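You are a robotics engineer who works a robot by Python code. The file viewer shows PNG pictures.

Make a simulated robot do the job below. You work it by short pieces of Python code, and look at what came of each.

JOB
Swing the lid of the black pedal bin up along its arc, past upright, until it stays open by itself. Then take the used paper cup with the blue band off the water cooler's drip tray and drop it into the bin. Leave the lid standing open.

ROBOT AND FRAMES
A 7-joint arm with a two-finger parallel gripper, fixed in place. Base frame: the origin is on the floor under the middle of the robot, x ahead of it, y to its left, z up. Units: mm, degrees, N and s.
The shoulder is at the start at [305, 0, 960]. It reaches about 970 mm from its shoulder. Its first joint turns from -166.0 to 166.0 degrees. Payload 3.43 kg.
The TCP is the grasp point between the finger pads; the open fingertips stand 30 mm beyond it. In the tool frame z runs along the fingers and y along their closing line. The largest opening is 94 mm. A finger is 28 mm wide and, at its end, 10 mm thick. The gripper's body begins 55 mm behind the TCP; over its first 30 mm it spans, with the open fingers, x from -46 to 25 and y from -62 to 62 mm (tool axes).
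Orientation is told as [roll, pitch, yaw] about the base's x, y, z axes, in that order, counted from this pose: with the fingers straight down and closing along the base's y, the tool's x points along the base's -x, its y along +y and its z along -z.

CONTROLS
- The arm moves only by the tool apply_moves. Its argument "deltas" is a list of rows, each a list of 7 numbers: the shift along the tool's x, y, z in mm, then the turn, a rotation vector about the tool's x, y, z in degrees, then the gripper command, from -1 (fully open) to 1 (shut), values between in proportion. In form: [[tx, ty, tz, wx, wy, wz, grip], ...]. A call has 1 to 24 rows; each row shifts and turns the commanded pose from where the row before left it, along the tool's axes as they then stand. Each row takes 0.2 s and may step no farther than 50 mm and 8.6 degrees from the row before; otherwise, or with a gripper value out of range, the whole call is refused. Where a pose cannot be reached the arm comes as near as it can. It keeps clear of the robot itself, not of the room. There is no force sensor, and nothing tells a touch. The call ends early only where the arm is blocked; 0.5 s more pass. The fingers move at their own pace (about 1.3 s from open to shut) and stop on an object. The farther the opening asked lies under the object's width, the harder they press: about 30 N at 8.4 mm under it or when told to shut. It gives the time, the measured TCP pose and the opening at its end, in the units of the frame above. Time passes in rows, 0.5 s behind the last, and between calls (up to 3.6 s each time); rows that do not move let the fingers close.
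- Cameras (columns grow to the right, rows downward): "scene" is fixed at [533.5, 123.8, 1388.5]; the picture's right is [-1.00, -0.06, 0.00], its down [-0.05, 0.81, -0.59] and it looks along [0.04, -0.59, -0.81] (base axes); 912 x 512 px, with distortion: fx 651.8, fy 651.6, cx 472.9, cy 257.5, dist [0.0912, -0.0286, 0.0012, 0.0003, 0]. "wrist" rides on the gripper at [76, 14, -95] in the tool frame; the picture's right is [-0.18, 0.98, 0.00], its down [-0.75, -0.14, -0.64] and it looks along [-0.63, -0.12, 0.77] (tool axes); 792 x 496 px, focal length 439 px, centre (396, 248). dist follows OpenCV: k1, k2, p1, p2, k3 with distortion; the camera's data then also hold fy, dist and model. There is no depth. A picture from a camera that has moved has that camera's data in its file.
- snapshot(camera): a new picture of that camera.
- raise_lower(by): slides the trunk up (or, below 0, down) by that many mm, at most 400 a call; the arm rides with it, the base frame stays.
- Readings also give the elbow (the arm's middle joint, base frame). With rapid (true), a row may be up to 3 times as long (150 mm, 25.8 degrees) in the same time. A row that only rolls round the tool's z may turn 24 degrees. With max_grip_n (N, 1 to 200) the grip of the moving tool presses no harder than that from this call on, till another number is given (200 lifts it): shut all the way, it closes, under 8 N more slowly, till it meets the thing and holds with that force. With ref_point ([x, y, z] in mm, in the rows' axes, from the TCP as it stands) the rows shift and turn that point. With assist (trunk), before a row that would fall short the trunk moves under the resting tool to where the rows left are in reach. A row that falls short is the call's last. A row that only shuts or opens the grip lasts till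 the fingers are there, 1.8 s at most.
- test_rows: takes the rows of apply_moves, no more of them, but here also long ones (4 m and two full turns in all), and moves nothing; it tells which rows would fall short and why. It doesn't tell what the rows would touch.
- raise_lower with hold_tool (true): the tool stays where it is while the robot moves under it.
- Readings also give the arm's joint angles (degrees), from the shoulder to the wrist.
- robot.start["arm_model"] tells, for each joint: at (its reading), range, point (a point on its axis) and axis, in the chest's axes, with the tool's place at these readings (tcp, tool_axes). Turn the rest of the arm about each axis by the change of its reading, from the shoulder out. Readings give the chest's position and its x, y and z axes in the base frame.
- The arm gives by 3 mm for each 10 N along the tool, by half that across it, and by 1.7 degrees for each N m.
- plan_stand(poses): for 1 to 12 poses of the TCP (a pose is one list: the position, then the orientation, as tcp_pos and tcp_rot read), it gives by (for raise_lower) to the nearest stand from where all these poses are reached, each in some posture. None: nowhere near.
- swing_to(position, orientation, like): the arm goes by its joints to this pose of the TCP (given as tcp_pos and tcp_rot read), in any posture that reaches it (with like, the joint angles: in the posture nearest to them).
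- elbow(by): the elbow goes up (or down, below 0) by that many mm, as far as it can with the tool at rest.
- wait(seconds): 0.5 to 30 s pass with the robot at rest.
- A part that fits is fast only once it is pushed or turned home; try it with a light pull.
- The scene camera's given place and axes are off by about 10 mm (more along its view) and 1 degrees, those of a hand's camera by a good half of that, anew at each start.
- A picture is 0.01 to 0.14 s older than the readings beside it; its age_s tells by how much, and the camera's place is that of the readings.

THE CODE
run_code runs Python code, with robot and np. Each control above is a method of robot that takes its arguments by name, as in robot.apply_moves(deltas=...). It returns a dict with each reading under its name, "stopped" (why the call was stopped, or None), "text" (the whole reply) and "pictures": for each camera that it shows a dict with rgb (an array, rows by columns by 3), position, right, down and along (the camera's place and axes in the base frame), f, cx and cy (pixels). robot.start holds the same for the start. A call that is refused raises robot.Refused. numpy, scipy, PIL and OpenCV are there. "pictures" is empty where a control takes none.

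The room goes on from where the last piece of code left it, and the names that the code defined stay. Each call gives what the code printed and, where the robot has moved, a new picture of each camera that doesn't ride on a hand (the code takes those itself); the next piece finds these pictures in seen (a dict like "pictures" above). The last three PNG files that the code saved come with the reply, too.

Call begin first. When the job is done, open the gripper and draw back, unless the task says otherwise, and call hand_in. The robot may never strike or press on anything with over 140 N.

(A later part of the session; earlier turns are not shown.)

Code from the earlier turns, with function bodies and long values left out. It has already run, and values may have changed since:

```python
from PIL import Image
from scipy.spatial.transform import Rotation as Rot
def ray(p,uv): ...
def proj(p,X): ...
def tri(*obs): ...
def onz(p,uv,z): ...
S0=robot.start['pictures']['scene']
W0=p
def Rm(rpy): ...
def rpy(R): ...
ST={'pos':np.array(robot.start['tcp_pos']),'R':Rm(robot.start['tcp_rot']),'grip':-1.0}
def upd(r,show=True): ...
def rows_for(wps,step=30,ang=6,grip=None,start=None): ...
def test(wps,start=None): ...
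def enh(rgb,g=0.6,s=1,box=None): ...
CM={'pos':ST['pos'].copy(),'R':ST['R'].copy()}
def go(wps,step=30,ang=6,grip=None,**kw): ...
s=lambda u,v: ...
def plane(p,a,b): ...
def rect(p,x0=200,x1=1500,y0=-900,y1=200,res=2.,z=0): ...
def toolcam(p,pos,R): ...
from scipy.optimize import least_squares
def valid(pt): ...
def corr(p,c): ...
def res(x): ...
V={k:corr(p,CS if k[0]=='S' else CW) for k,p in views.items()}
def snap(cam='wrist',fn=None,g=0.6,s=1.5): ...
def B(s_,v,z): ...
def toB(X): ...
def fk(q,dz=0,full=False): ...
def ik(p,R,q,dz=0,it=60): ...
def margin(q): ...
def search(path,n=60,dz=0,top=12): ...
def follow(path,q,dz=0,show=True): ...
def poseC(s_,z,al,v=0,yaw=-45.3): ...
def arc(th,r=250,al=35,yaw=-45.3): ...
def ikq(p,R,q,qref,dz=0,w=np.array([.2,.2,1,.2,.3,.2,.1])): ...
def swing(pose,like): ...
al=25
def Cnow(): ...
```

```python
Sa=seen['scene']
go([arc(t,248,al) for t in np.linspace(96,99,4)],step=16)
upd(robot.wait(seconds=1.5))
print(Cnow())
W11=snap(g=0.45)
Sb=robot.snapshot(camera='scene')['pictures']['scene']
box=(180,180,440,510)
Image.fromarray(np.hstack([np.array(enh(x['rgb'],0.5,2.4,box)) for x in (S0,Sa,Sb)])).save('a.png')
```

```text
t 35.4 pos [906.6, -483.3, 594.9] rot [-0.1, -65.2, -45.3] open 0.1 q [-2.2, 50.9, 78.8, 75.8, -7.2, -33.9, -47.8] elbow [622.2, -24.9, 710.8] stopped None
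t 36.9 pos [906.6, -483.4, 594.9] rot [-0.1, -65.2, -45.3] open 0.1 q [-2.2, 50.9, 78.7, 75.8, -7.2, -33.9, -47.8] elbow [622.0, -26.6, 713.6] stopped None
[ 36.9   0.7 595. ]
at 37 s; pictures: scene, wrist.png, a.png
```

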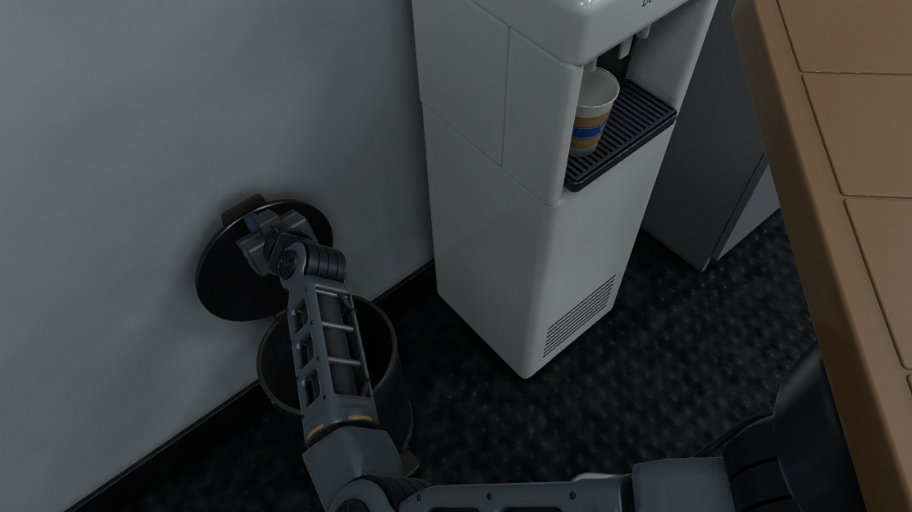

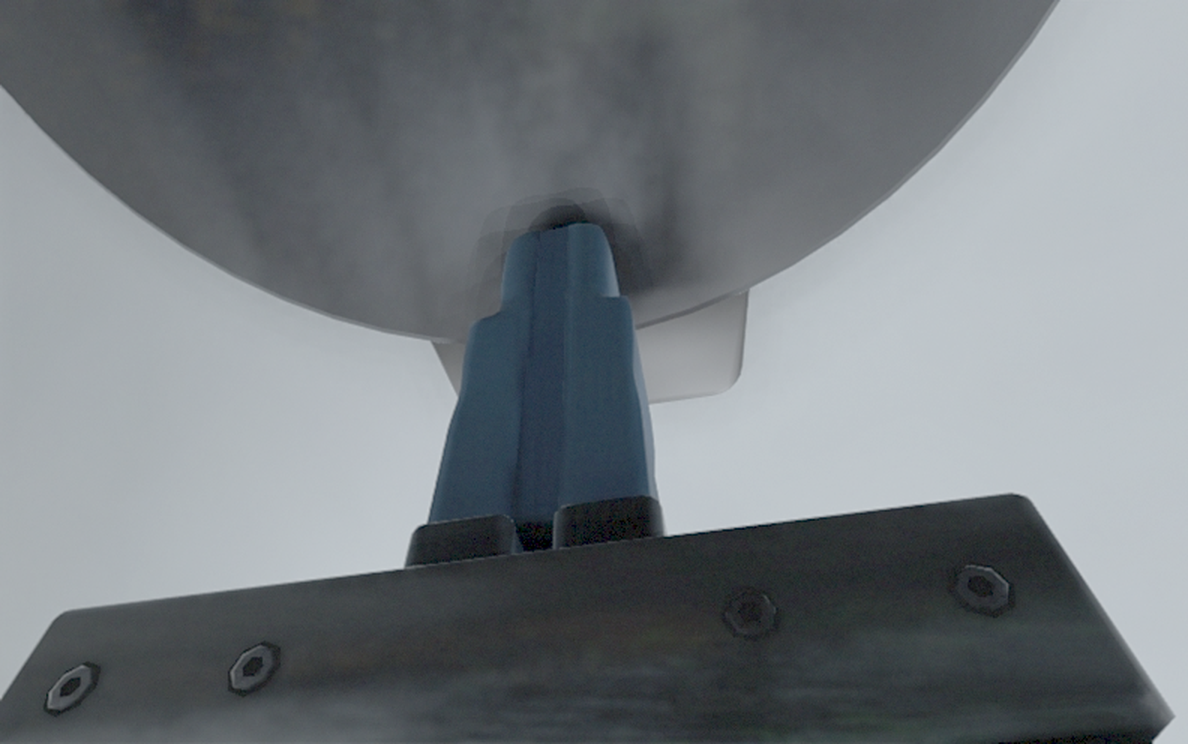

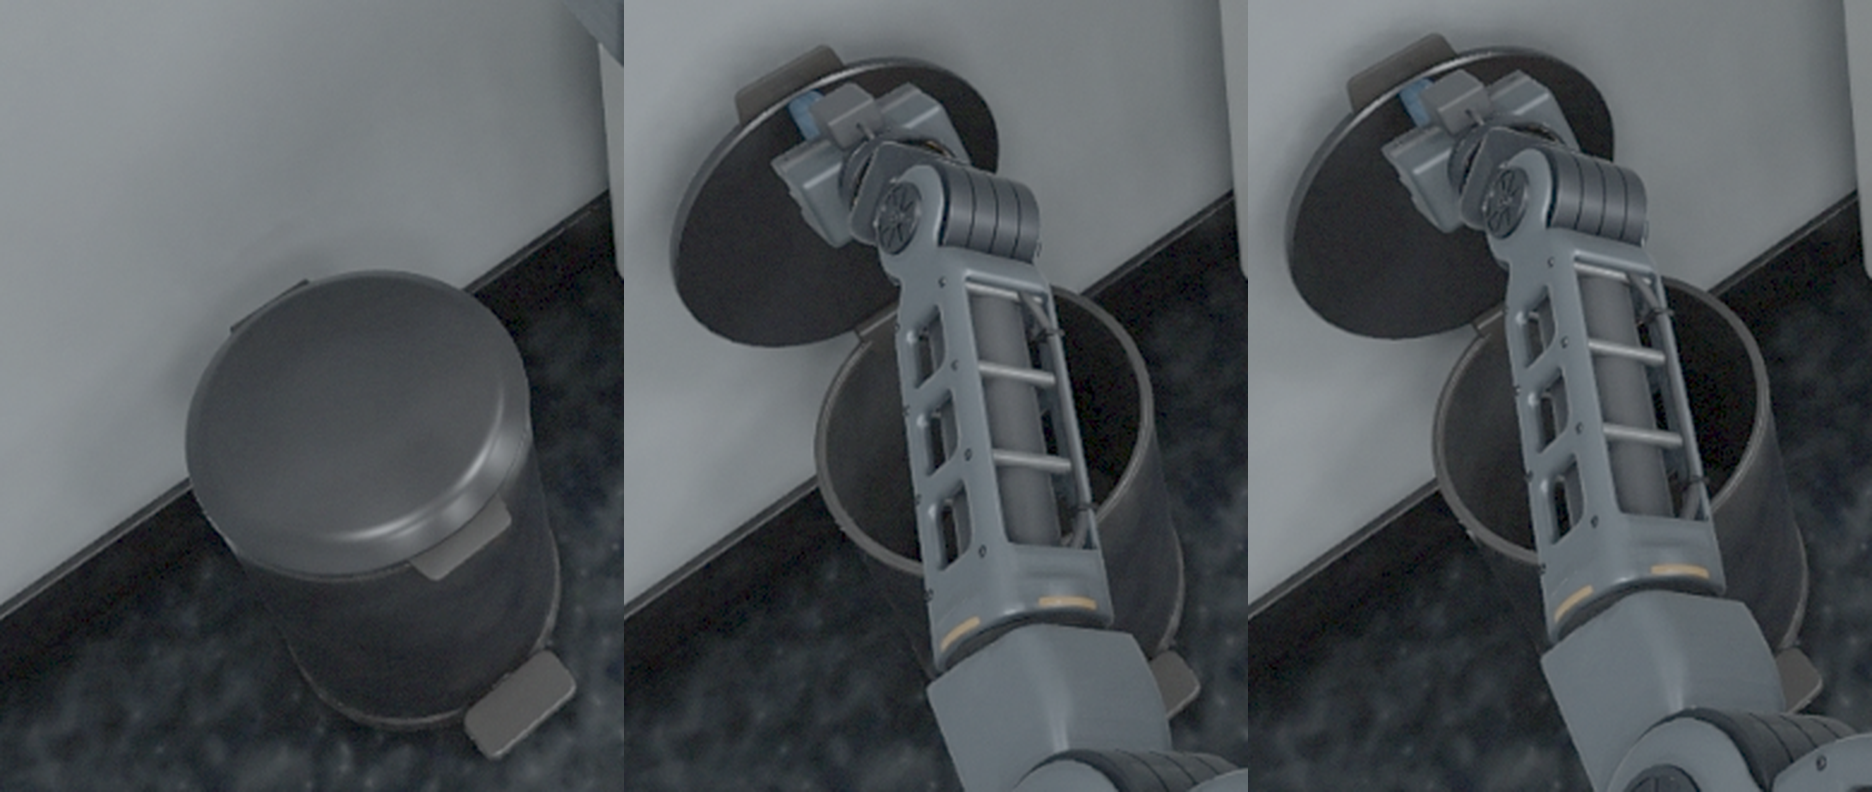

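```python
go([arc(t,248,al) for t in np.linspace(98.4,93,10)]+[arc(t,248,al) for t in (91,89,87,85)],step=16)
upd(robot.wait(seconds=2))
print(Cnow())
W12=snap(g=0.45)
Sc=robot.snapshot(camera='scene')['pictures']['scene']
Image.fromarray(np.hstack([np.array(enh(x['rgb'],0.5,2.4,box)) for x in (S0,Sa,Sc)])).save('a.png')
```

```text
t 40.1 pos [865.8, -441.9, 595.6] rot [0.0, -65.0, -45.4] open 0.1 q [-12.4, 46.4, 83.7, 89.6, -4.9, -39.6, -46.4] elbow [602.2, 23.9, 685.3] stopped None
t 42.1 pos [866.0, -441.8, 595.6] rot [-0.1, -65.1, -45.4] open 0.1 q [-12.4, 46.4, 83.7, 89.6, -4.9, -39.6, -46.4] elbow [602.2, 23.9, 685.3] stopped None
[-21.2   1.  595.7]
at 42 s; pictures: scene, wrist.png, a.png
```

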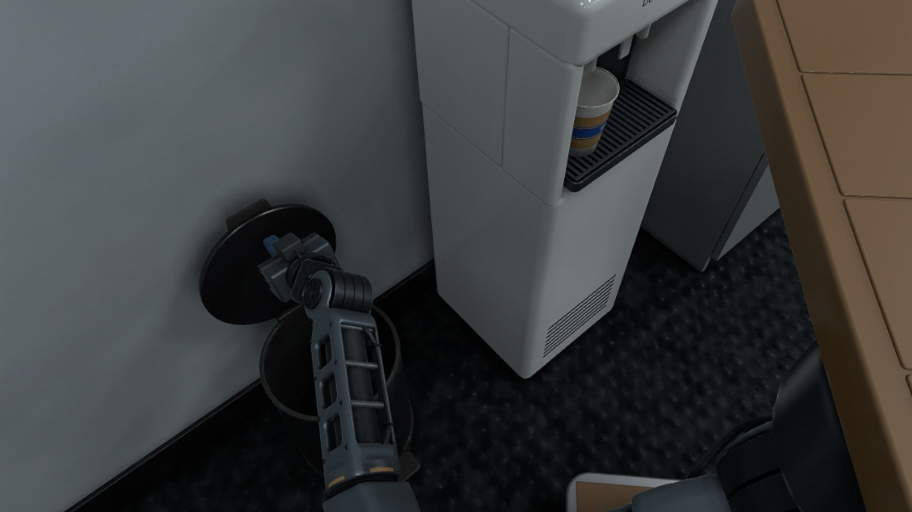

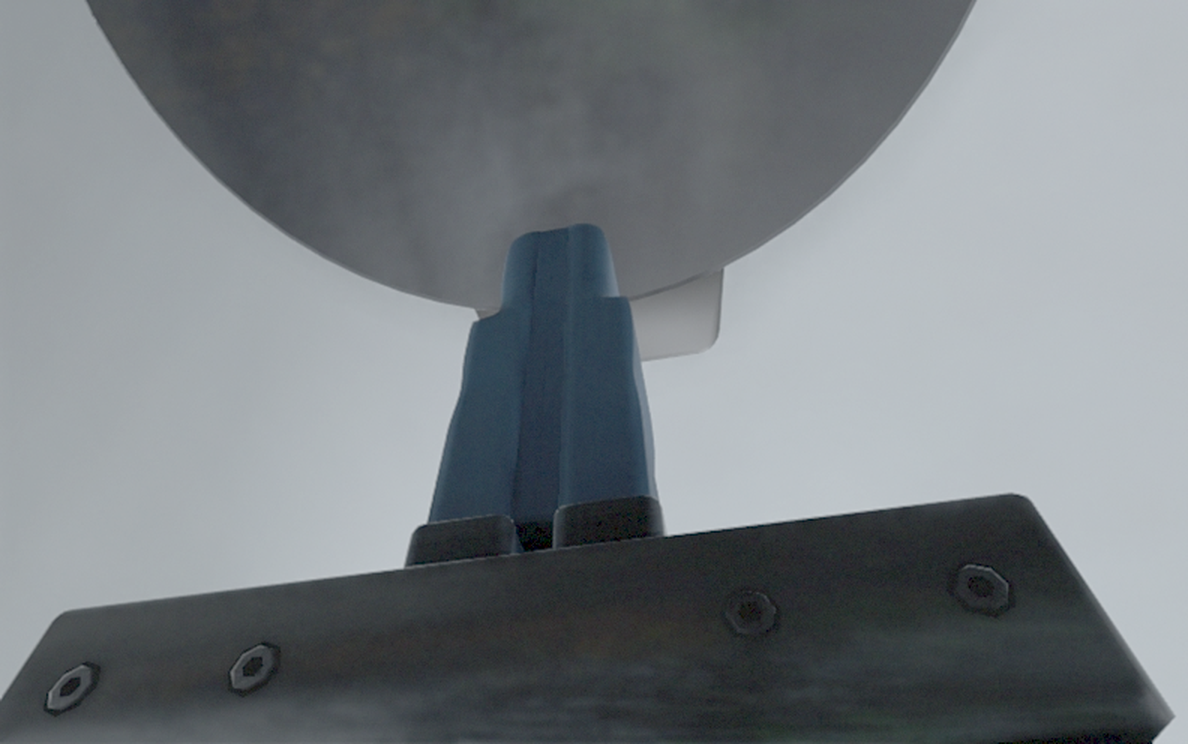

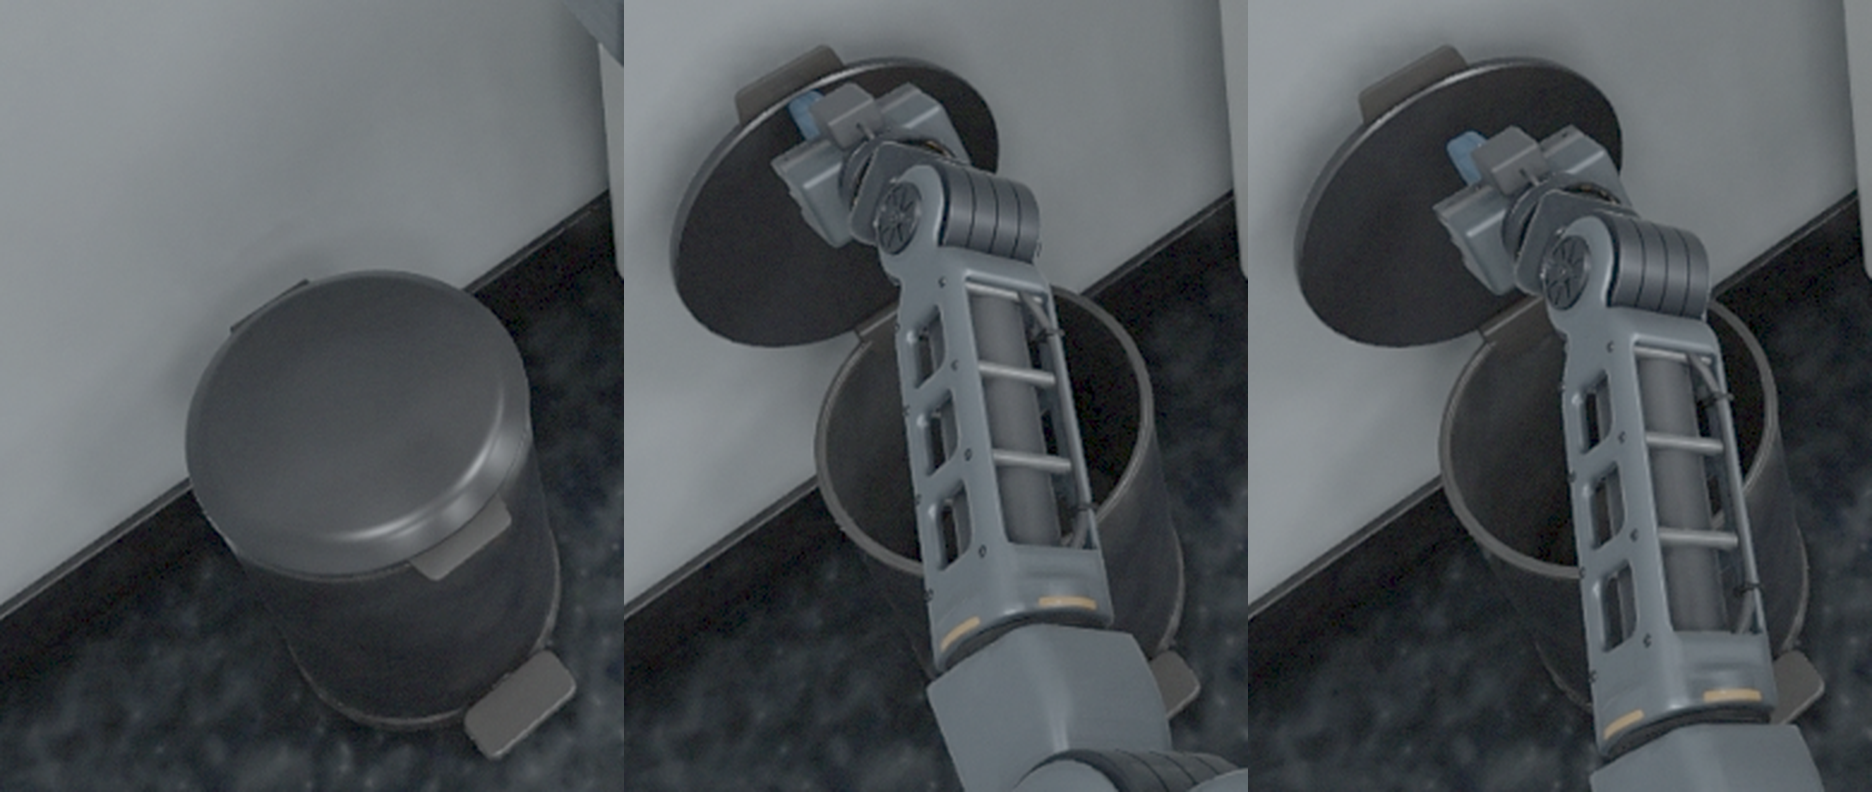

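```python
go([poseC(-200,640,al)],step=25)
Sd=snap('scene',fn='s.png',s=1)
enh(Sd['rgb'],0.6,5,(520,0,730,220)).save('a.png')
enh(W0['rgb'],0.6,3,(0,0,400,380)).save('b.png')
```

```text
t 44.1 pos [738.4, -313.5, 638.9] rot [-0.1, -65.2, -45.4] open 0.1 q [-45.3, 41.7, 105.1, 125.1, -2.8, -53.0, -41.8] elbow [513.4, 160.3, 650.9] stopped None
at 44 s; pictures: scene, s.png, a.png, b.png
```

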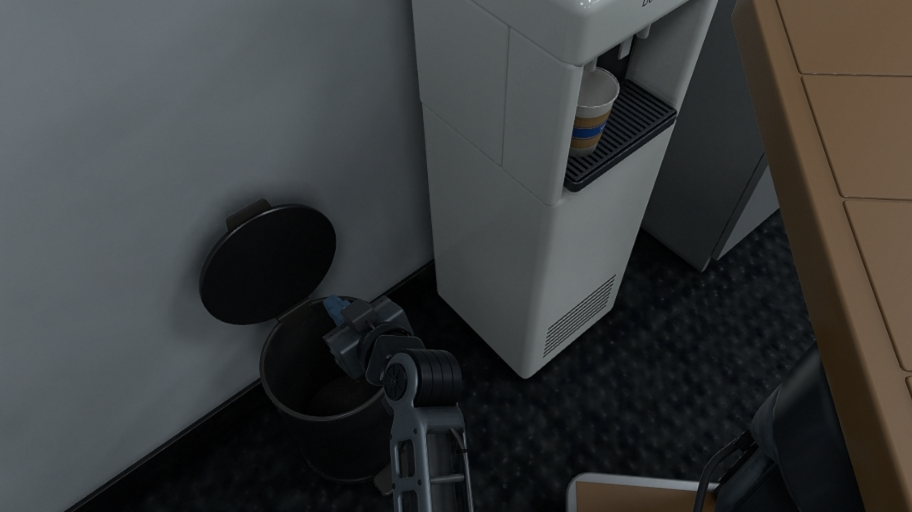

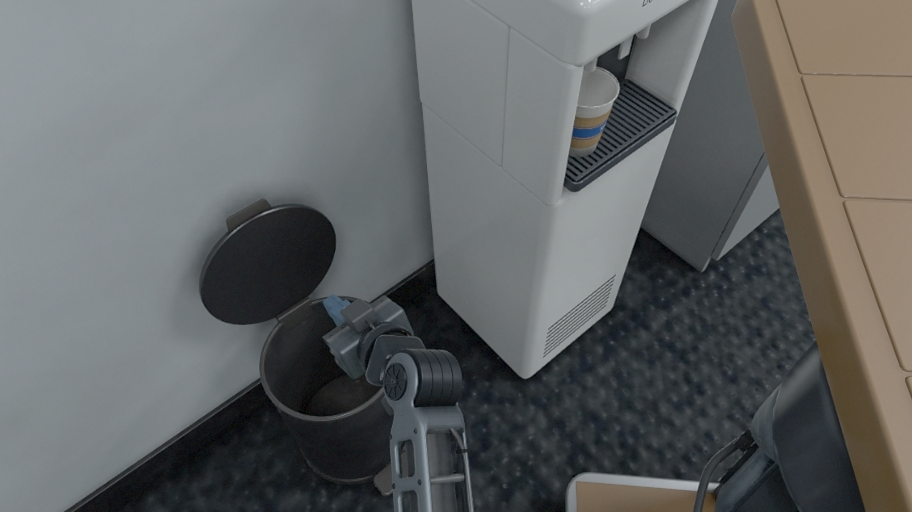

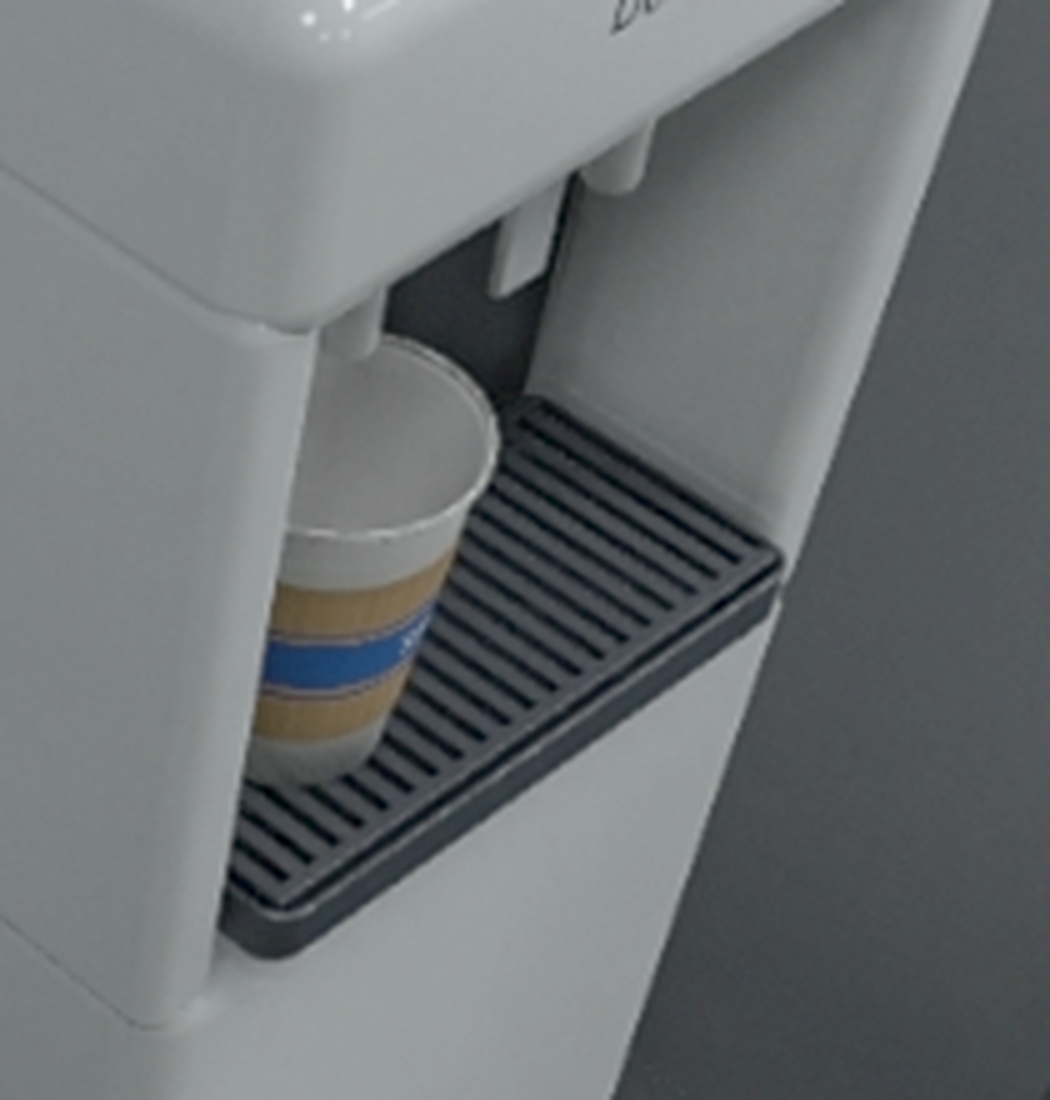

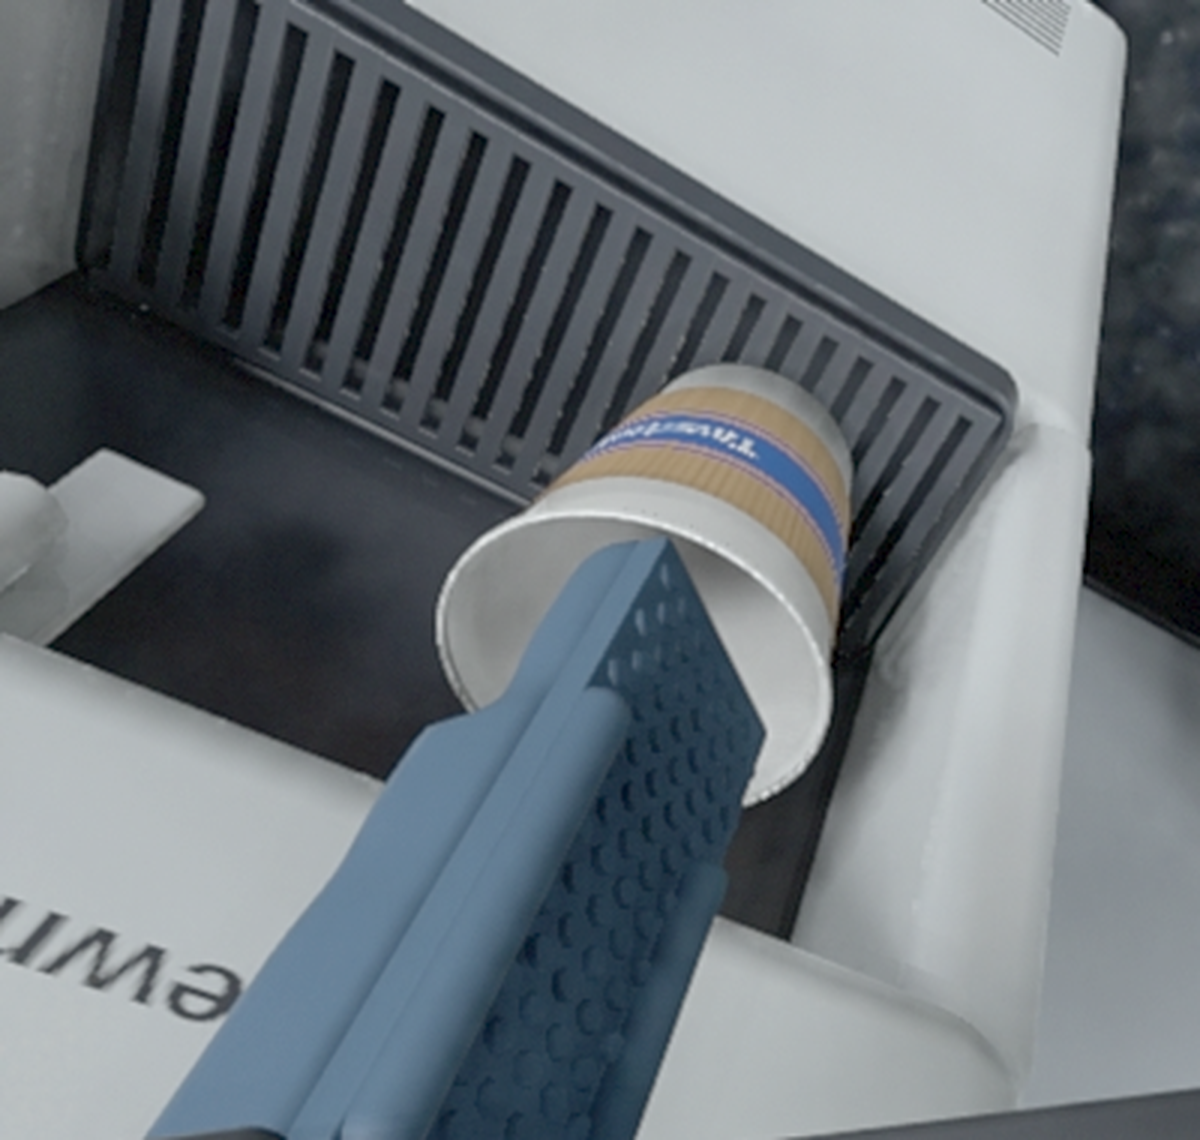

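```python
a_=lambda u,v:(520+u/5-0.4,v/5-0.4)
b_=lambda u,v:(u/3-.33,v/3-.33)
w0=V['W0']
def T(n,*o):
    X,e=tri(*o);print(n,toB(X),e);return X
T('slot1 front',(Sd,a_(283,885)),(w0,b_(965,420)))
T('tray corner',(Sd,a_(268,915)),(w0,b_(1008,395)))
T('lever far L',(Sd,a_(497,296)),(w0,b_(203,497)))
T('lever far R',(Sd,a_(545,270)),(w0,b_(103,450)))
T('tap far',(Sd,a_(610,180)),(w0,b_(20,500)))
T('tray back far',(Sd,a_(533,397)),(w0,b_(80,265)))
T('hood corner',(Sd,a_(312,330)),(w0,b_(915,990)))
rimS=[a_(*x) for x in [(290,530),(340,537),(400,530),(450,510),(485,478),(498,440),(485,400),(450,362),(400,337)]]
rimW=[b_(*x) for x in [(437,620),(455,565),(500,528),(560,512),(630,514),(700,540),(770,590),(815,650),(830,705),(815,755),(770,795),(465,700)]]
def fitcirc(obs,x0):
    def f(x):
        r=[]
        for p,pts in obs:
            for uv in pts: r.append(np.linalg.norm(onz(p,uv,x[2])[:2]-x[:2])-x[3])
        return r
    r=least_squares(f,x0);print('circle',toB(r.x[:3]),r.x,np.std(r.fun));return r.x
rim=fitcirc([(Sd,rimS),(w0,rimW)],[411,-623,790,42])
for uv in [(268,915),(780,560),(533,397)]: print(toB(onz(Sd,a_(*uv),695)))
for uv in [(1008,395),(870,650),(80,265),(330,0)]: print(toB(onz(w0,b_(*uv),695)))
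```

```text
slot1 front [-286.6 -393.5  671.5] [1.8, 1.8]
tray corner [-293.7 -385.   665.5] [6.0, 6.0]
lever far L [-209.5 -547.9  759.8] [2.4, 2.4]
lever far R [-209.6 -569.6  758.9] [2.1, 2.1]
tap far [-228.3 -562.5  803.8] [2.4, 2.4]
tray back far [-183.  -624.6  663.8] [3.2, 3.2]
hood corner [-275.4 -372.5  877.4] [2.0, 2.0]
circle [-239.1 -442.8  786.7] [ 420.4 -622.5  786.7   44.9] 2.040807342795242
[-302.8 -364.1  695. ]
[-303.2 -592.9  695. ]
[-200.5 -593.3  695. ]
[-313.5 -390.4  695. ]
[-212.  -384.2  695. ]
[-210.2 -608.7  695. ]
[-311.1 -568.9  695. ]
at 44 s; pictures: none, as the robot has not moved
```

```python
RZ=Rot.from_euler('z',180,degrees=True).as_matrix()
def poseG(s_,v,z,al=5,yaw=-45.3,up=True):
    R=Rm([0,-(90-al),yaw]);return B(s_,v,z),(R@RZ if up else R)
pth=[poseG(-380,-445,730),poseG(-240,-445,725),poseG(-380,-445,735),poseG(-380,-300,735),poseG(-340,-150,700),poseG(-250,0,600),poseG(-125,0,450,15)]
for qr in ([30,90,80,110,0,-80,0],[30,90,80,110,0,-80,90],[30,60,80,110,0,-80,-90],[30,90,80,110,170,80,0],[30,90,80,110,-160,80,0]):
    qr=np.array(qr,float);q=qr.copy();print('ref',qr)
    for w_ in pth:
        q,e=ikq(*w_,q,qr,w=np.array([.2,.5,.5,.2,.2,.4,.1]));P=fk(q,0,True)[2];print(round(e,1),q,round(margin(q)),P[3],toB(P[3]),P[5])
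```

```text
ref [ 30.  90.  80. 110.   0. -80.   0.]
0.0 [  42.5   48.    97.9  119.5   41.6 -115.   103.1] 0 [ 497.2 -229.2  686.5] [-464.8 -111.7  686.5] [ 176.2 -378.7  747.9]
0.0 [  41.1   70.1  105.5  105.1   16.  -104.5   79.6] 11 [ 563.2 -275.8  813. ] [-385.3  -97.5  813. ] [ 274.6 -478.3  742.9]
0.0 [  42.6   47.9   97.1  120.    41.8 -115.   104. ] 0 [ 496.3 -229.6  686.2] [-465.2 -112.6  686.2] [ 176.2 -378.7  752.9]
0.0 [  16.7   55.6  117.3  138.4   40.9 -115.    98.5] 0 [ 603.9 -126.6  717.5] [-462.8   36.3  717.5] [ 279.3 -276.8  752.9]
0.0 [ -8.7  71.4 133.9 140.8  39.7 -97.5  79.5] 6 [678.4  27.3 806. ] [-519.9  197.5  806. ] [ 414.1 -199.7  717.9]
0.0 [-24.6  73.2 136.5 116.4  49.1 -65.9  59.7] 10 [659.7 131.6 816.5] [-607.1  257.5  816.5] [ 584.  -158.3  617.9]
0.0 [ -7.3  61.4 129.   78.2  45.8 -47.1  49.1] 18 [648.   12.4 745.3] [-530.6  165.5  745.3] [ 676.2 -251.6  503.1]
ref [ 30.  90.  80. 110.   0. -80.  90.]
0.0 [  42.5   48.    97.9  119.5   41.6 -115.   103.1] 0 [ 497.2 -229.2  686.5] [-464.8 -111.7  686.5] [ 176.2 -378.7  747.9]
0.0 [  40.4   67.7  103.5  105.1   18.4 -103.7   82.2] 11 [ 561.6 -269.3  798.8] [-391.   -94.1  798.8] [ 274.6 -478.3  742.9]
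0.0 [  42.6   47.9   97.1  120.    41.8 -115.   104. ] 0 [ 496.3 -229.6  686.2] [-465.2 -112.6  686.2] [ 176.2 -378.7  752.9]
0.0 [  16.7   55.6  117.3  138.4   40.9 -115.    98.5] 0 [ 603.9 -126.6  717.5] [-462.8   36.3  717.5] [ 279.3 -276.8  752.9]
0.0 [-10.2  69.9 133.3 140.8  40.4 -96.   81.3] 6 [673.4  36.4 796.3] [-529.8  200.4  796.3] [ 414.1 -199.7  717.9]
0.0 [-25.8  72.1 135.7 116.4  49.4 -64.5  61. ] 11 [654.4 137.5 809.5] [-615.   258.   809.5] [ 584.  -158.3  617.9]
0.0 [ -8.3  60.3 127.6  78.2  46.6 -46.   50.7] 19 [643.9  17.3 739.3] [-536.9  166.   739.3] [ 676.2 -251.6  503.1]
ref [ 30.  60.  80. 110.   0. -80. -90.]
0.0 [ -10.5  -67.9   70.5  119.5   -1.7   -0.4 -117. ] 16 [ -50.5 -104.1  796.7] [-938.9 -413.2  796.7] [ 176.2 -378.7  747.9]
0.0 [ -31.1  -56.4   85.7  105.1   48.4   -9.9 -172. ] 0 [  39.4 -206.6  734.4] [-802.7 -421.3  734.4] [ 274.6 -478.2  742.9]
0.0 [ -10.6  -68.5   70.9  120.     2.    -0.7 -120.1] 16 [ -51.9 -104.9  800.2] [-939.2 -414.7  800.2] [ 176.2 -378.7  752.9]
0.0 [   1.8  -43.6   64.8  138.3   33.2  -25.5 -172. ] 0 [ 38.5 -27.9 656.7] [-930.5 -296.4  656.7] [ 279.3 -276.7  752.9]
0.0 [  12.   -26.4   35.6  140.7    1.2  -33.8 -166. ] 6 [152.8   8.3 585.1] [-875.8 -189.6  585.1] [ 414.1 -199.7  717.9]
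0.0 [ -27.7  -16.4   45.6  116.4  -48.4  -36.9 -122.3] 31 [240.5 -66.3 565.8] [-761.1 -179.6  565.8] [ 584.  -158.2  617.9]
0.0 [ -89.4  -20.4  100.9   78.2  -52.7  -30.7 -101.2] 46 [ 341.8 -148.4  584.8] [-631.5 -165.4  584.8] [ 676.3 -251.5  503.1]
ref [ 30.  90.  80. 110. 170.  80.   0.]
0.0 [  75.8  106.5  143.9  119.5  138.4  115.  -160.5] 0 [ 379.6 -389.7 1044. ] [-433.4 -308.1 1044. ] [ 176.2 -378.7  747.9]
0.0 [  55.4   96.8  131.2  105.2  164.   104.4 -135.2] 0 [ 510.  -349.2  981.9] [-370.5 -186.9  981.9] [ 274.6 -478.2  742.9]
0.0 [  75.6  107.1  143.5  120.   138.2  115.  -160.2] 0 [ 380.8 -388.5 1048.2] [-433.3 -306.4 1048.2] [ 176.2 -378.7  752.9]
32.6 [  59.8  111.5  147.   138.5  147.3  115.  -165.7] 0 [ 481.  -346.1 1076.8] [-393.1 -205.4 1076.8] [ 283.8 -294.9  780.8]
70.7 [  35.9  107.1  147.   142.   164.   115.  -156.1] 0 [ 612.4 -249.5 1046.8] [-369.4  -44.  1046.8] [ 383.  -252.1  770.2]
164.4 [  20.8  102.4  147.   123.2  164.    94.8 -147.2] 0 [ 671.8 -163.1 1014.7] [-389.    58.9 1014.7] [ 515.3 -290.4  717.2]
149.9 [  22.6   84.2  147.    80.4  164.    57.6 -131.8] 0 [ 663.8 -173.5  886.6] [-387.3   45.9  886.6] [ 654.6 -373.7  588.2]
ref [  30.   90.   80.  110. -160.   80.    0.]
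0.0 [  42.5   48.    97.9  119.5 -138.4  115.   -76.9] 0 [ 497.2 -229.3  686.6] [-464.7 -111.7  686.6] [ 176.2 -378.7  747.9]
0.0 [  39.5   63.7  100.3  105.1 -157.5  102.   -93.3] 6 [ 556.9 -258.1  774.9] [-402.3  -89.5  774.9] [ 274.6 -478.2  742.9]
0.0 [  42.6   47.9   97.1  120.  -138.2  115.   -76. ] 0 [ 496.3 -229.6  686.2] [-465.1 -112.6  686.2] [ 176.2 -378.7  752.9]
0.0 [  16.7   55.6  117.3  138.4 -139.1  115.   -81.5] 0 [ 603.9 -126.6  717.6] [-462.7   36.4  717.6] [ 279.3 -276.7  752.9]
0.0 [ -12.2   68.   132.6  140.8 -138.8   94.1  -96.5] 6 [666.5  47.4 784.1] [-542.5  203.2  784.1] [ 414.1 -199.7  717.9]
0.0 [ -27.3   70.7  134.7  116.4 -130.1   62.8 -117.4] 12 [647.7 144.5 800.8] [-624.7  258.1  800.8] [ 584.  -158.2  617.9]
0.0 [  -9.7   58.6  125.6   78.2 -132.4   44.3 -127.1] 21 [637.7  23.9 730.7] [-546.   166.2  730.7] [ 676.3 -251.5  503.1]
at 44 s; pictures: none, as the robot has not moved
```

```python
for dz in (0,120):
  for qr in ([60,30,50,110,60,-80,110],[60,30,50,110,-120,80,-70]):
    qr=np.array(qr,float);q=qr.copy();print('ref',dz,qr)
    for w_ in pth:
        q,e=ikq(*w_,q,qr,dz,w=np.array([.2,.5,.5,.2,.2,.4,.1]));P=fk(q,dz,True)[2];print(round(e,1),q,round(margin(q)),P[3],toB(P[3]),P[5])
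```

```text
ref 0 [ 60.  30.  50. 110.  60. -80. 110.]
0.0 [ 60.2  11.6  54.2 119.5  65.7 -81.3 127.4] 27 [ 329.  -106.4  569.9] [-670.4 -145.   569.9] [ 176.2 -378.7  747.9]
0.0 [ 52.7  24.5  52.7 105.1  52.7 -73.8 121.8] 41 [ 394.5 -169.6  603.1] [-579.4 -142.8  603.1] [ 274.6 -478.2  742.9]
0.0 [ 60.5  12.2  54.1 119.9  65.3 -81.9 128. ] 27 [ 330.5 -109.9  571. ] [-666.9 -146.3  571. ] [ 176.2 -378.7  752.9]
0.0 [ 53.6 -11.4  37.1 138.3  57.7 -56.9 143.9] 9 [256.8  25.  558.9] [-814.5 -103.9  558.9] [ 279.3 -276.7  752.9]
0.0 [ 37.6 -21.1  17.9 140.7  16.6 -35.7 172. ] 0 [210.3  57.1 570.8] [-870.2 -114.4  570.8] [ 414.1 -199.7  717.9]
0.0 [ 92.2 -18.2 -49.1 116.4  -5.9 -19.  172. ] 0 [338.6  99.7 569.3] [-810.3    6.8  569.3] [ 584.  -158.2  617.9]
0.0 [164.  -50.  -64.3  78.2  51.5 -35.7  64.1] 0 [600.9  47.3 688. ] [-588.5  156.5  688. ] [ 676.2 -251.6  503.1]
ref 0 [  60.   30.   50.  110. -120.   80.  -70.]
0.0 [  60.2   11.6   54.2  119.5 -114.3   81.3  -52.6] 27 [ 329.  -106.4  569.9] [-670.4 -144.9  569.9] [ 176.2 -378.7  747.9]
0.0 [  52.7   24.5   52.7  105.1 -127.3   73.8  -58.2] 37 [ 394.5 -169.6  603.1] [-579.4 -142.8  603.1] [ 274.6 -478.3  742.9]
0.0 [  60.5   12.2   54.1  119.9 -114.7   81.9  -52. ] 27 [ 330.5 -109.8  571. ] [-666.9 -146.3  571. ] [ 176.2 -378.7  752.9]
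0.0 [  53.6  -11.4   37.1  138.3 -122.3   56.9  -36.1] 9 [256.8  25.  558.9] [-814.6 -103.9  558.9] [ 279.3 -276.8  752.9]
0.0 [  36.3  -21.3   18.9  140.7 -164.    35.6   -7.1] 0 [207.5  55.2 571.2] [-870.7 -117.7  571.2] [ 414.  -199.8  717.9]
0.0 [ 106.2  -25.   -55.9  116.4 -164.    19.8  -36.2] 0 [378.  134.5 585.5] [-807.2   59.3  585.5] [ 584.  -158.3  617.9]
0.0 [ 164.   -50.   -64.3   78.2 -128.5   35.7 -115.8] 0 [601.   47.3 688. ] [-588.5  156.5  688. ] [ 676.3 -251.5  503.1]
ref 120 [ 60.  30.  50. 110.  60. -80. 110.]
0.0 [ 58.7   1.7  51.3 106.4  75.6 -68.  111.1] 41 [298.1 -47.9 678. ] [-733.7 -125.8  678. ] [ 176.2 -378.7  747.9]
0.0 [ 50.1  18.5  56.1  92.   62.9 -64.7 105.9] 50 [ 375.5 -135.4  704.8] [-617.1 -132.3  704.8] [ 274.6 -478.3  742.9]
0.0 [ 58.7   2.   51.4 107.   75.1 -68.4 111.9] 40 [298.9 -49.3 678.2] [-732.2 -126.2  678.2] [ 176.2 -378.7  752.9]
0.0 [ 60.4 -18.8  26.4 123.8  71.7 -43.2 121. ] 23 [242.3  74.7 687.3] [-860.1  -79.3  687.3] [ 279.3 -276.7  752.9]
0.0 [ 44.9 -25.2  10.3 124.1  34.9 -16.4 149.9] 22 [203.3  90.8 699.1] [-899.   -95.7  699.1] [ 414.1 -199.7  717.9]
0.0 [ 89.6 -16.7 -44.2  97.2  53.1  -0.4 115.3] 50 [331.7  88.5 686.1] [-807.    -6.   686.1] [ 584.  -158.3  617.9]
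0.0 [ 14.5  18.   33.9  46.1   3.8  13.8 166.3] 6 [449.8 -60.7 706.7] [-617.9  -26.9  706.7] [ 676.3 -251.5  503.1]
ref 120 [  60.   30.   50.  110. -120.   80.  -70.]
0.0 [  58.7    1.7   51.3  106.4 -104.4   68.   -68.9] 41 [298.1 -47.9 678. ] [-733.7 -125.8  678. ] [ 176.2 -378.7  747.9]
0.0 [  50.1   18.5   56.1   92.  -117.1   64.7  -74.1] 47 [ 375.5 -135.4  704.8] [-617.1 -132.3  704.8] [ 274.6 -478.2  742.9]
0.0 [  58.7    2.    51.4  107.  -104.9   68.4  -68.1] 40 [298.9 -49.2 678.2] [-732.2 -126.2  678.2] [ 176.2 -378.7  752.9]
0.0 [  60.4  -18.8   26.4  123.8 -108.3   43.2  -59. ] 23 [242.3  74.7 687.3] [-860.1  -79.2  687.3] [ 279.3 -276.8  752.9]
0.0 [  44.9  -25.2   10.3  124.1 -145.2   16.4  -30.1] 19 [203.3  90.8 699.1] [-899.   -95.6  699.1] [ 414.  -199.7  717.9]
0.0 [  89.6  -16.7  -44.2   97.2 -127.1    0.4  -64.5] 37 [331.8  88.5 686.1] [-807.    -5.9  686.1] [ 584.  -158.3  617.8]
0.0 [  19.6   17.1   24.6   46.1 -164.   -14.2  -21.8] 0 [443.3 -67.2 705.3] [-617.9  -36.1  705.3] [ 676.2 -251.6  503.1]
at 44 s; pictures: none, as the robot has not moved
```

```python
p_=CM['pos'].copy();Rc=CM['R'].copy()
rz=lambda a:Rot.from_euler('z',a,degrees=True).as_matrix()
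go([(p_,Rc@rz(90)),(p_,Rc@rz(180))],ang=8.5)
r=robot.raise_lower(by=80);upd(r);print(r['chest position'])
CM['pos']=CM['pos']+[0,0,80]
path=[poseG(-300,-100,730,15),poseG(-380,-280,745,10),poseG(-390,-445,745,5)]
test(path)
test(path+[poseG(-240,-445,725,5)])
```

```text
t 49.0 pos [739.4, -315.2, 639.6] rot [0.1, 65.1, 134.9] open 0.1 q [-15.5, 93.8, 133.1, 125.6, 14.0, -61.5, 60.6] elbow [704.5, 78.7, 954.5] stopped None
t 50.7 pos [739.4, -314.3, 720.0] rot [0.4, 65.0, 135.2] open 0.1 q [-15.4, 93.8, 133.2, 125.6, 14.0, -61.6, 60.3] elbow [703.9, 81.2, 1030.5] stopped None
[307.0, -0.3, 1033.0]
every row is in reach
every row is in reach
at 51 s; pictures: scene
```

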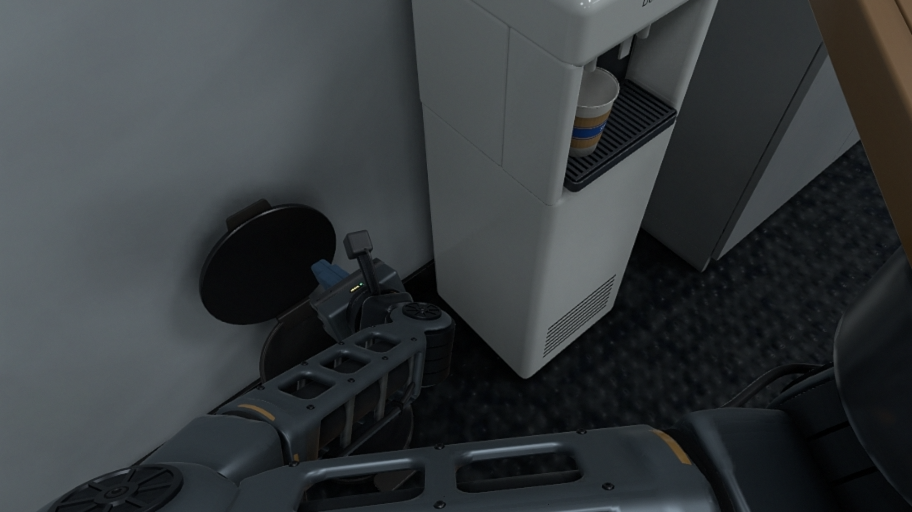

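```python
go(path[:2],step=30)
print(toB(ST['r']['elbow']))
go(path[2:],step=25,grip=-1)
upd(robot.wait(seconds=0.5));print(toB(ST['pos']),toB(ST['r']['elbow']))
C1=snap(g=0.7)
```

```text
t 53.6 pos [436.5, -408.5, 744.1] rot [1.1, 79.8, 136.2] open 0.1 q [1.1, 43.2, 123.9, 134.9, 46.3, -100.9, 102.5] elbow [561.1, -37.3, 722.4] stopped None
[-556.3   68.7  722.4]
t 55.4 pos [311.7, -515.8, 744.9] rot [2.9, 84.9, 137.6] open 94.0 q [36.6, 27.7, 93.9, 114.8, 57.9, -98.0, 109.3] elbow [430.7, -141.5, 674.8] stopped None
t 55.9 pos [311.7, -515.8, 744.8] rot [2.9, 84.8, 137.3] open 94.0 q [36.4, 27.7, 94.1, 114.9, 57.8, -97.9, 109.3] elbow [430.4, -141.0, 675.9] stopped None
[-391.4 -445.1  744.8] [-574.5  -97.2  675.9]
at 56 s; pictures: scene, wrist.png
```

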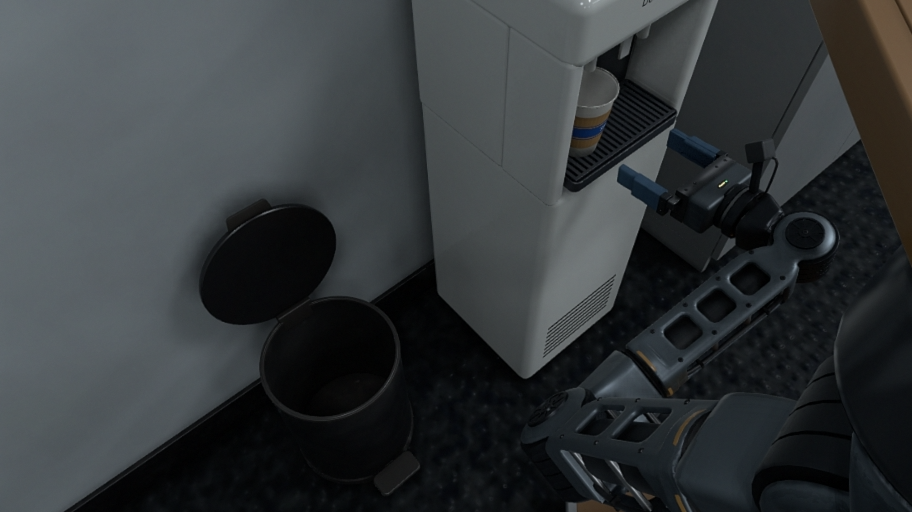

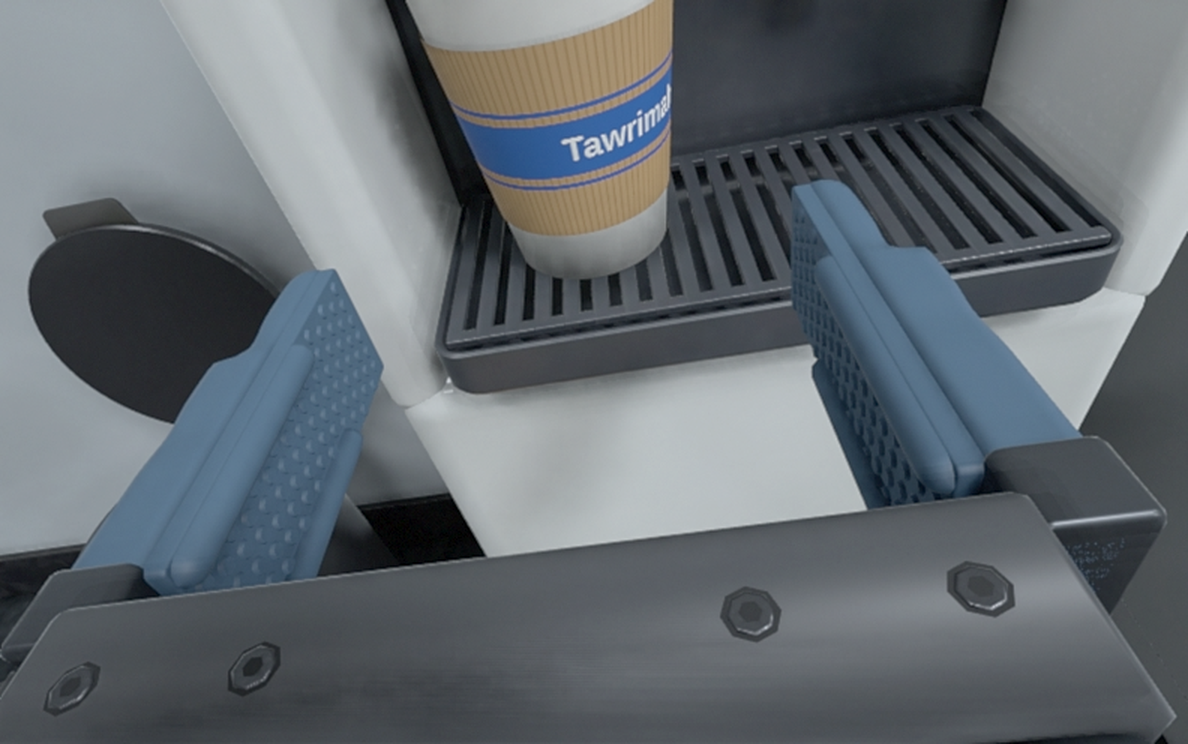

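```python
go([poseG(-380,-445,830,-5)],step=25)
upd(robot.wait(seconds=0.5))
C2=snap(g=0.8,fn='c2.png')
test([poseG(-370,-540,790,-10)])
go([poseG(-370,-540,790,-10)],step=25)
upd(robot.wait(seconds=0.5))
C3=snap(g=0.8,fn='c3.png')
```

```text
t 57.0 pos [320.1, -523.3, 828.8] rot [-179.8, 84.9, -45.1] open 94.0 q [40.4, 32.2, 89.0, 118.8, 63.1, -97.4, 115.7] elbow [443.6, -167.6, 693.7] stopped None
t 57.5 pos [319.9, -523.2, 828.6] rot [-179.8, 84.9, -45.5] open 94.0 q [40.3, 32.2, 89.1, 118.8, 63.2, -97.3, 115.6] elbow [443.6, -167.6, 693.7] stopped None
every row is in reach
t 59.0 pos [258.5, -596.4, 788.8] rot [179.0, 80.0, -46.3] open 94.0 q [59.6, 36.8, 80.1, 96.9, 65.0, -98.2, 103.1] elbow [394.5, -232.0, 714.9] stopped None
t 59.5 pos [258.6, -596.3, 788.7] rot [179.2, 80.1, -46.1] open 94.0 q [59.4, 36.8, 80.2, 97.1, 64.9, -98.1, 103.2] elbow [395.2, -232.1, 712.8] stopped None
at 59 s; pictures: scene, c2.png, c3.png
```

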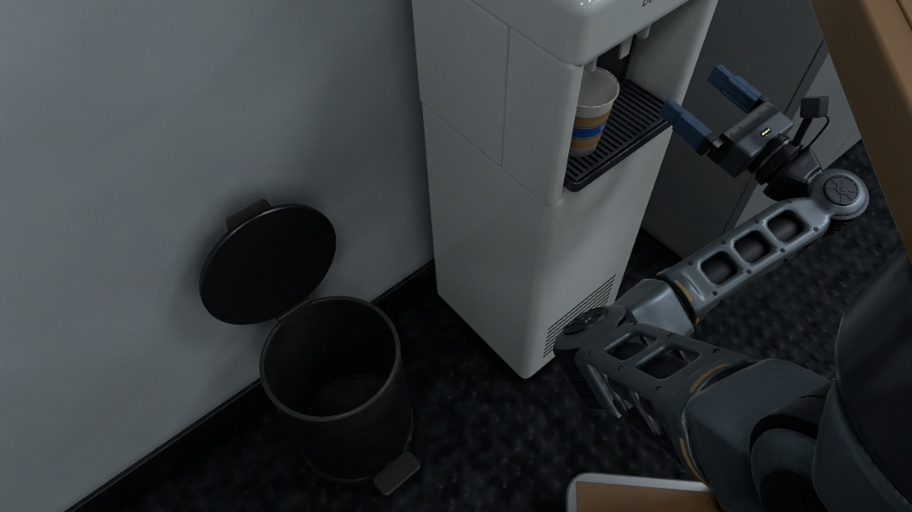

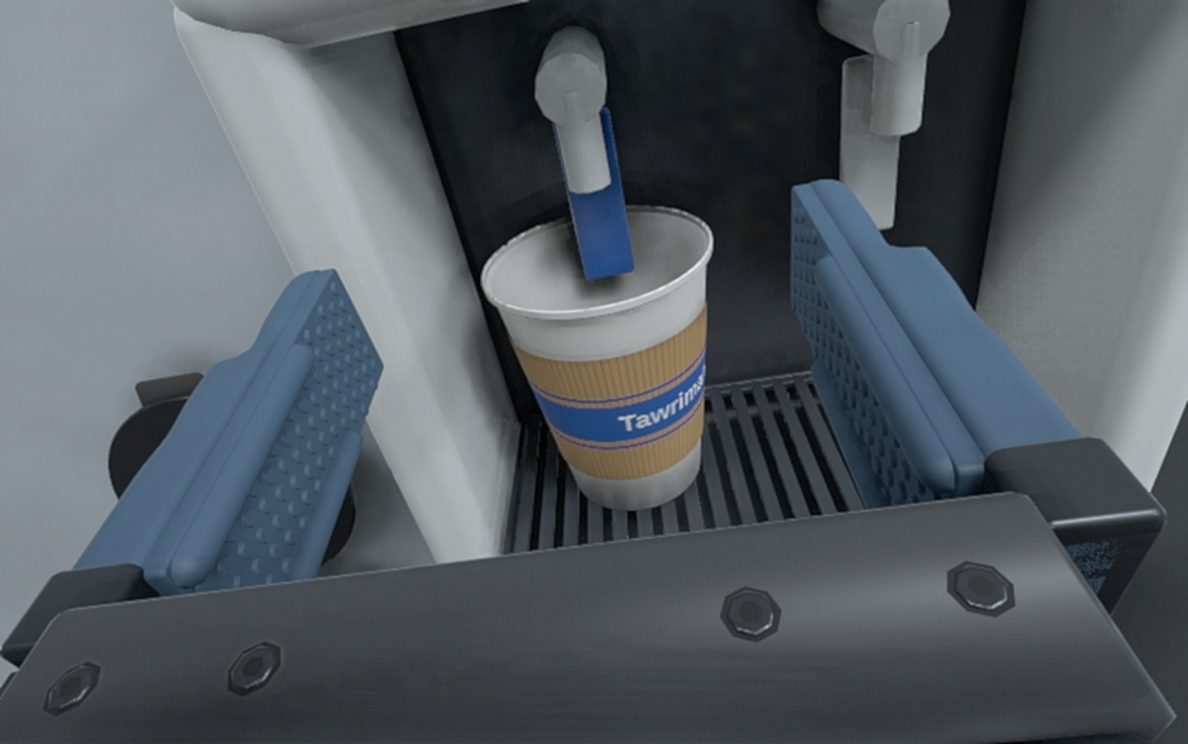

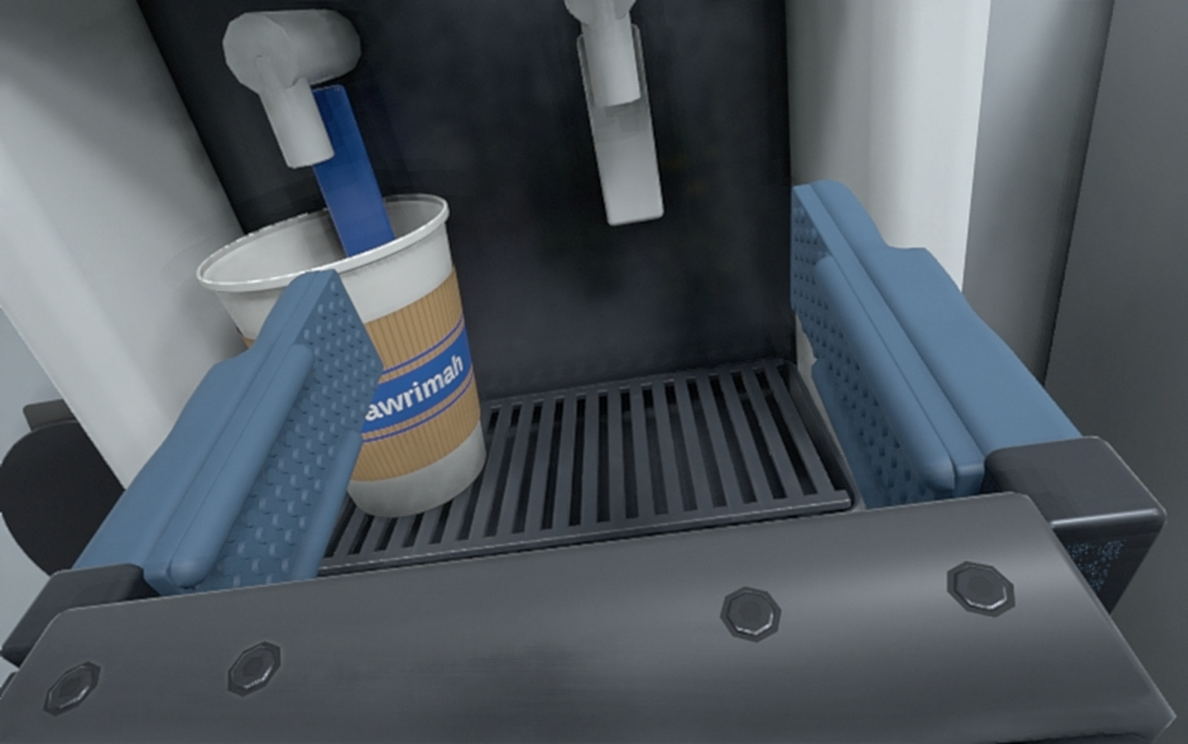

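```python
enh(C2['rgb'],0.8,5,(300,0,500,240)).save('a.png')
enh(C3['rgb'],0.8,5,(120,0,340,240)).save('b.png')
s=lambda u,v:(u/1.5-0.17,v/1.5-0.17)
rim=fitcirc([(C2,[s(*x) for x in [(481,280),(495,303),(530,317),(580,317),(630,305),(680,283),(708,258),(713,238),(700,217),(665,206),(545,224),(505,246)]]),
 (C3,[s(*x) for x in [(197,274),(215,290),(260,290),(360,263),(410,241),(440,222),(449,206),(430,194),(395,195),(300,215),(240,238)]])],[420,-622,787,45])
bot=fitcirc([(C1,[s(*x) for x in [(530,266),(555,277),(590,279),(625,270),(655,252)]]),(C2,[s(*x) for x in [(582,492),(605,506),(635,510),(670,502),(695,482)]]),(C3,[s(*x) for x in [(360,510),(390,517),(425,512),(460,495),(482,470)]])],[420,-622,670,30])
T('white lever BL',(C2,s(878,230)),(C3,s(609,225)))
T('white lever BR',(C2,s(893,227)),(C3,s(663,217)))
T('blue lever TR',(C2,s(609,108)),(C3,s(343,85)))
T('white lever TL',(C2,s(843,60)),(C3,s(577,36)))
T('nozzle front bottom',(C2,s(591,192)),(C3,s(308,166)))
T('nozzle2 front bottom',(C2,s(895,135)),(C3,s(617,105)))
T('slot last front',(C1,s(1082,231)),(C3,s(832,494)))
T('tray back R',(C1,s(982,106)),(C3,s(793,360)))
T('tray back L',(C1,s(462,203)),(C2,s(521,423)))
```

```text
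circle [-244.4 -443.7  789.8] [ 416.1 -619.4  789.8   46.9] 1.9314507191744847
circle [-243.  -443.4  679.9] [ 417.3 -620.2  679.9   31.2] 0.43474210215406084
white lever BL [-248.4 -547.4  778.3] [2.4, 2.4]
white lever BR [-215.5 -566.4  765. ] [0.2, 0.2]
blue lever TR [-213.9 -457.6  834.6] [0.5, 0.5]
white lever TL [-212.8 -545.4  834.3] [0.4, 0.4]
nozzle front bottom [-241.9 -446.4  813.4] [0.5, 0.5]
nozzle2 front bottom [-240.2 -555.5  812.6] [0.7, 0.7]
slot last front [-286.2 -611.1  673.3] [0.1, 0.1]
tray back R [-187.9 -620.8  673.6] [0.2, 0.2]
tray back L [-202.5 -382.3  682.1] [0.3, 0.3]
at 59 s; pictures: a.png, b.png
```

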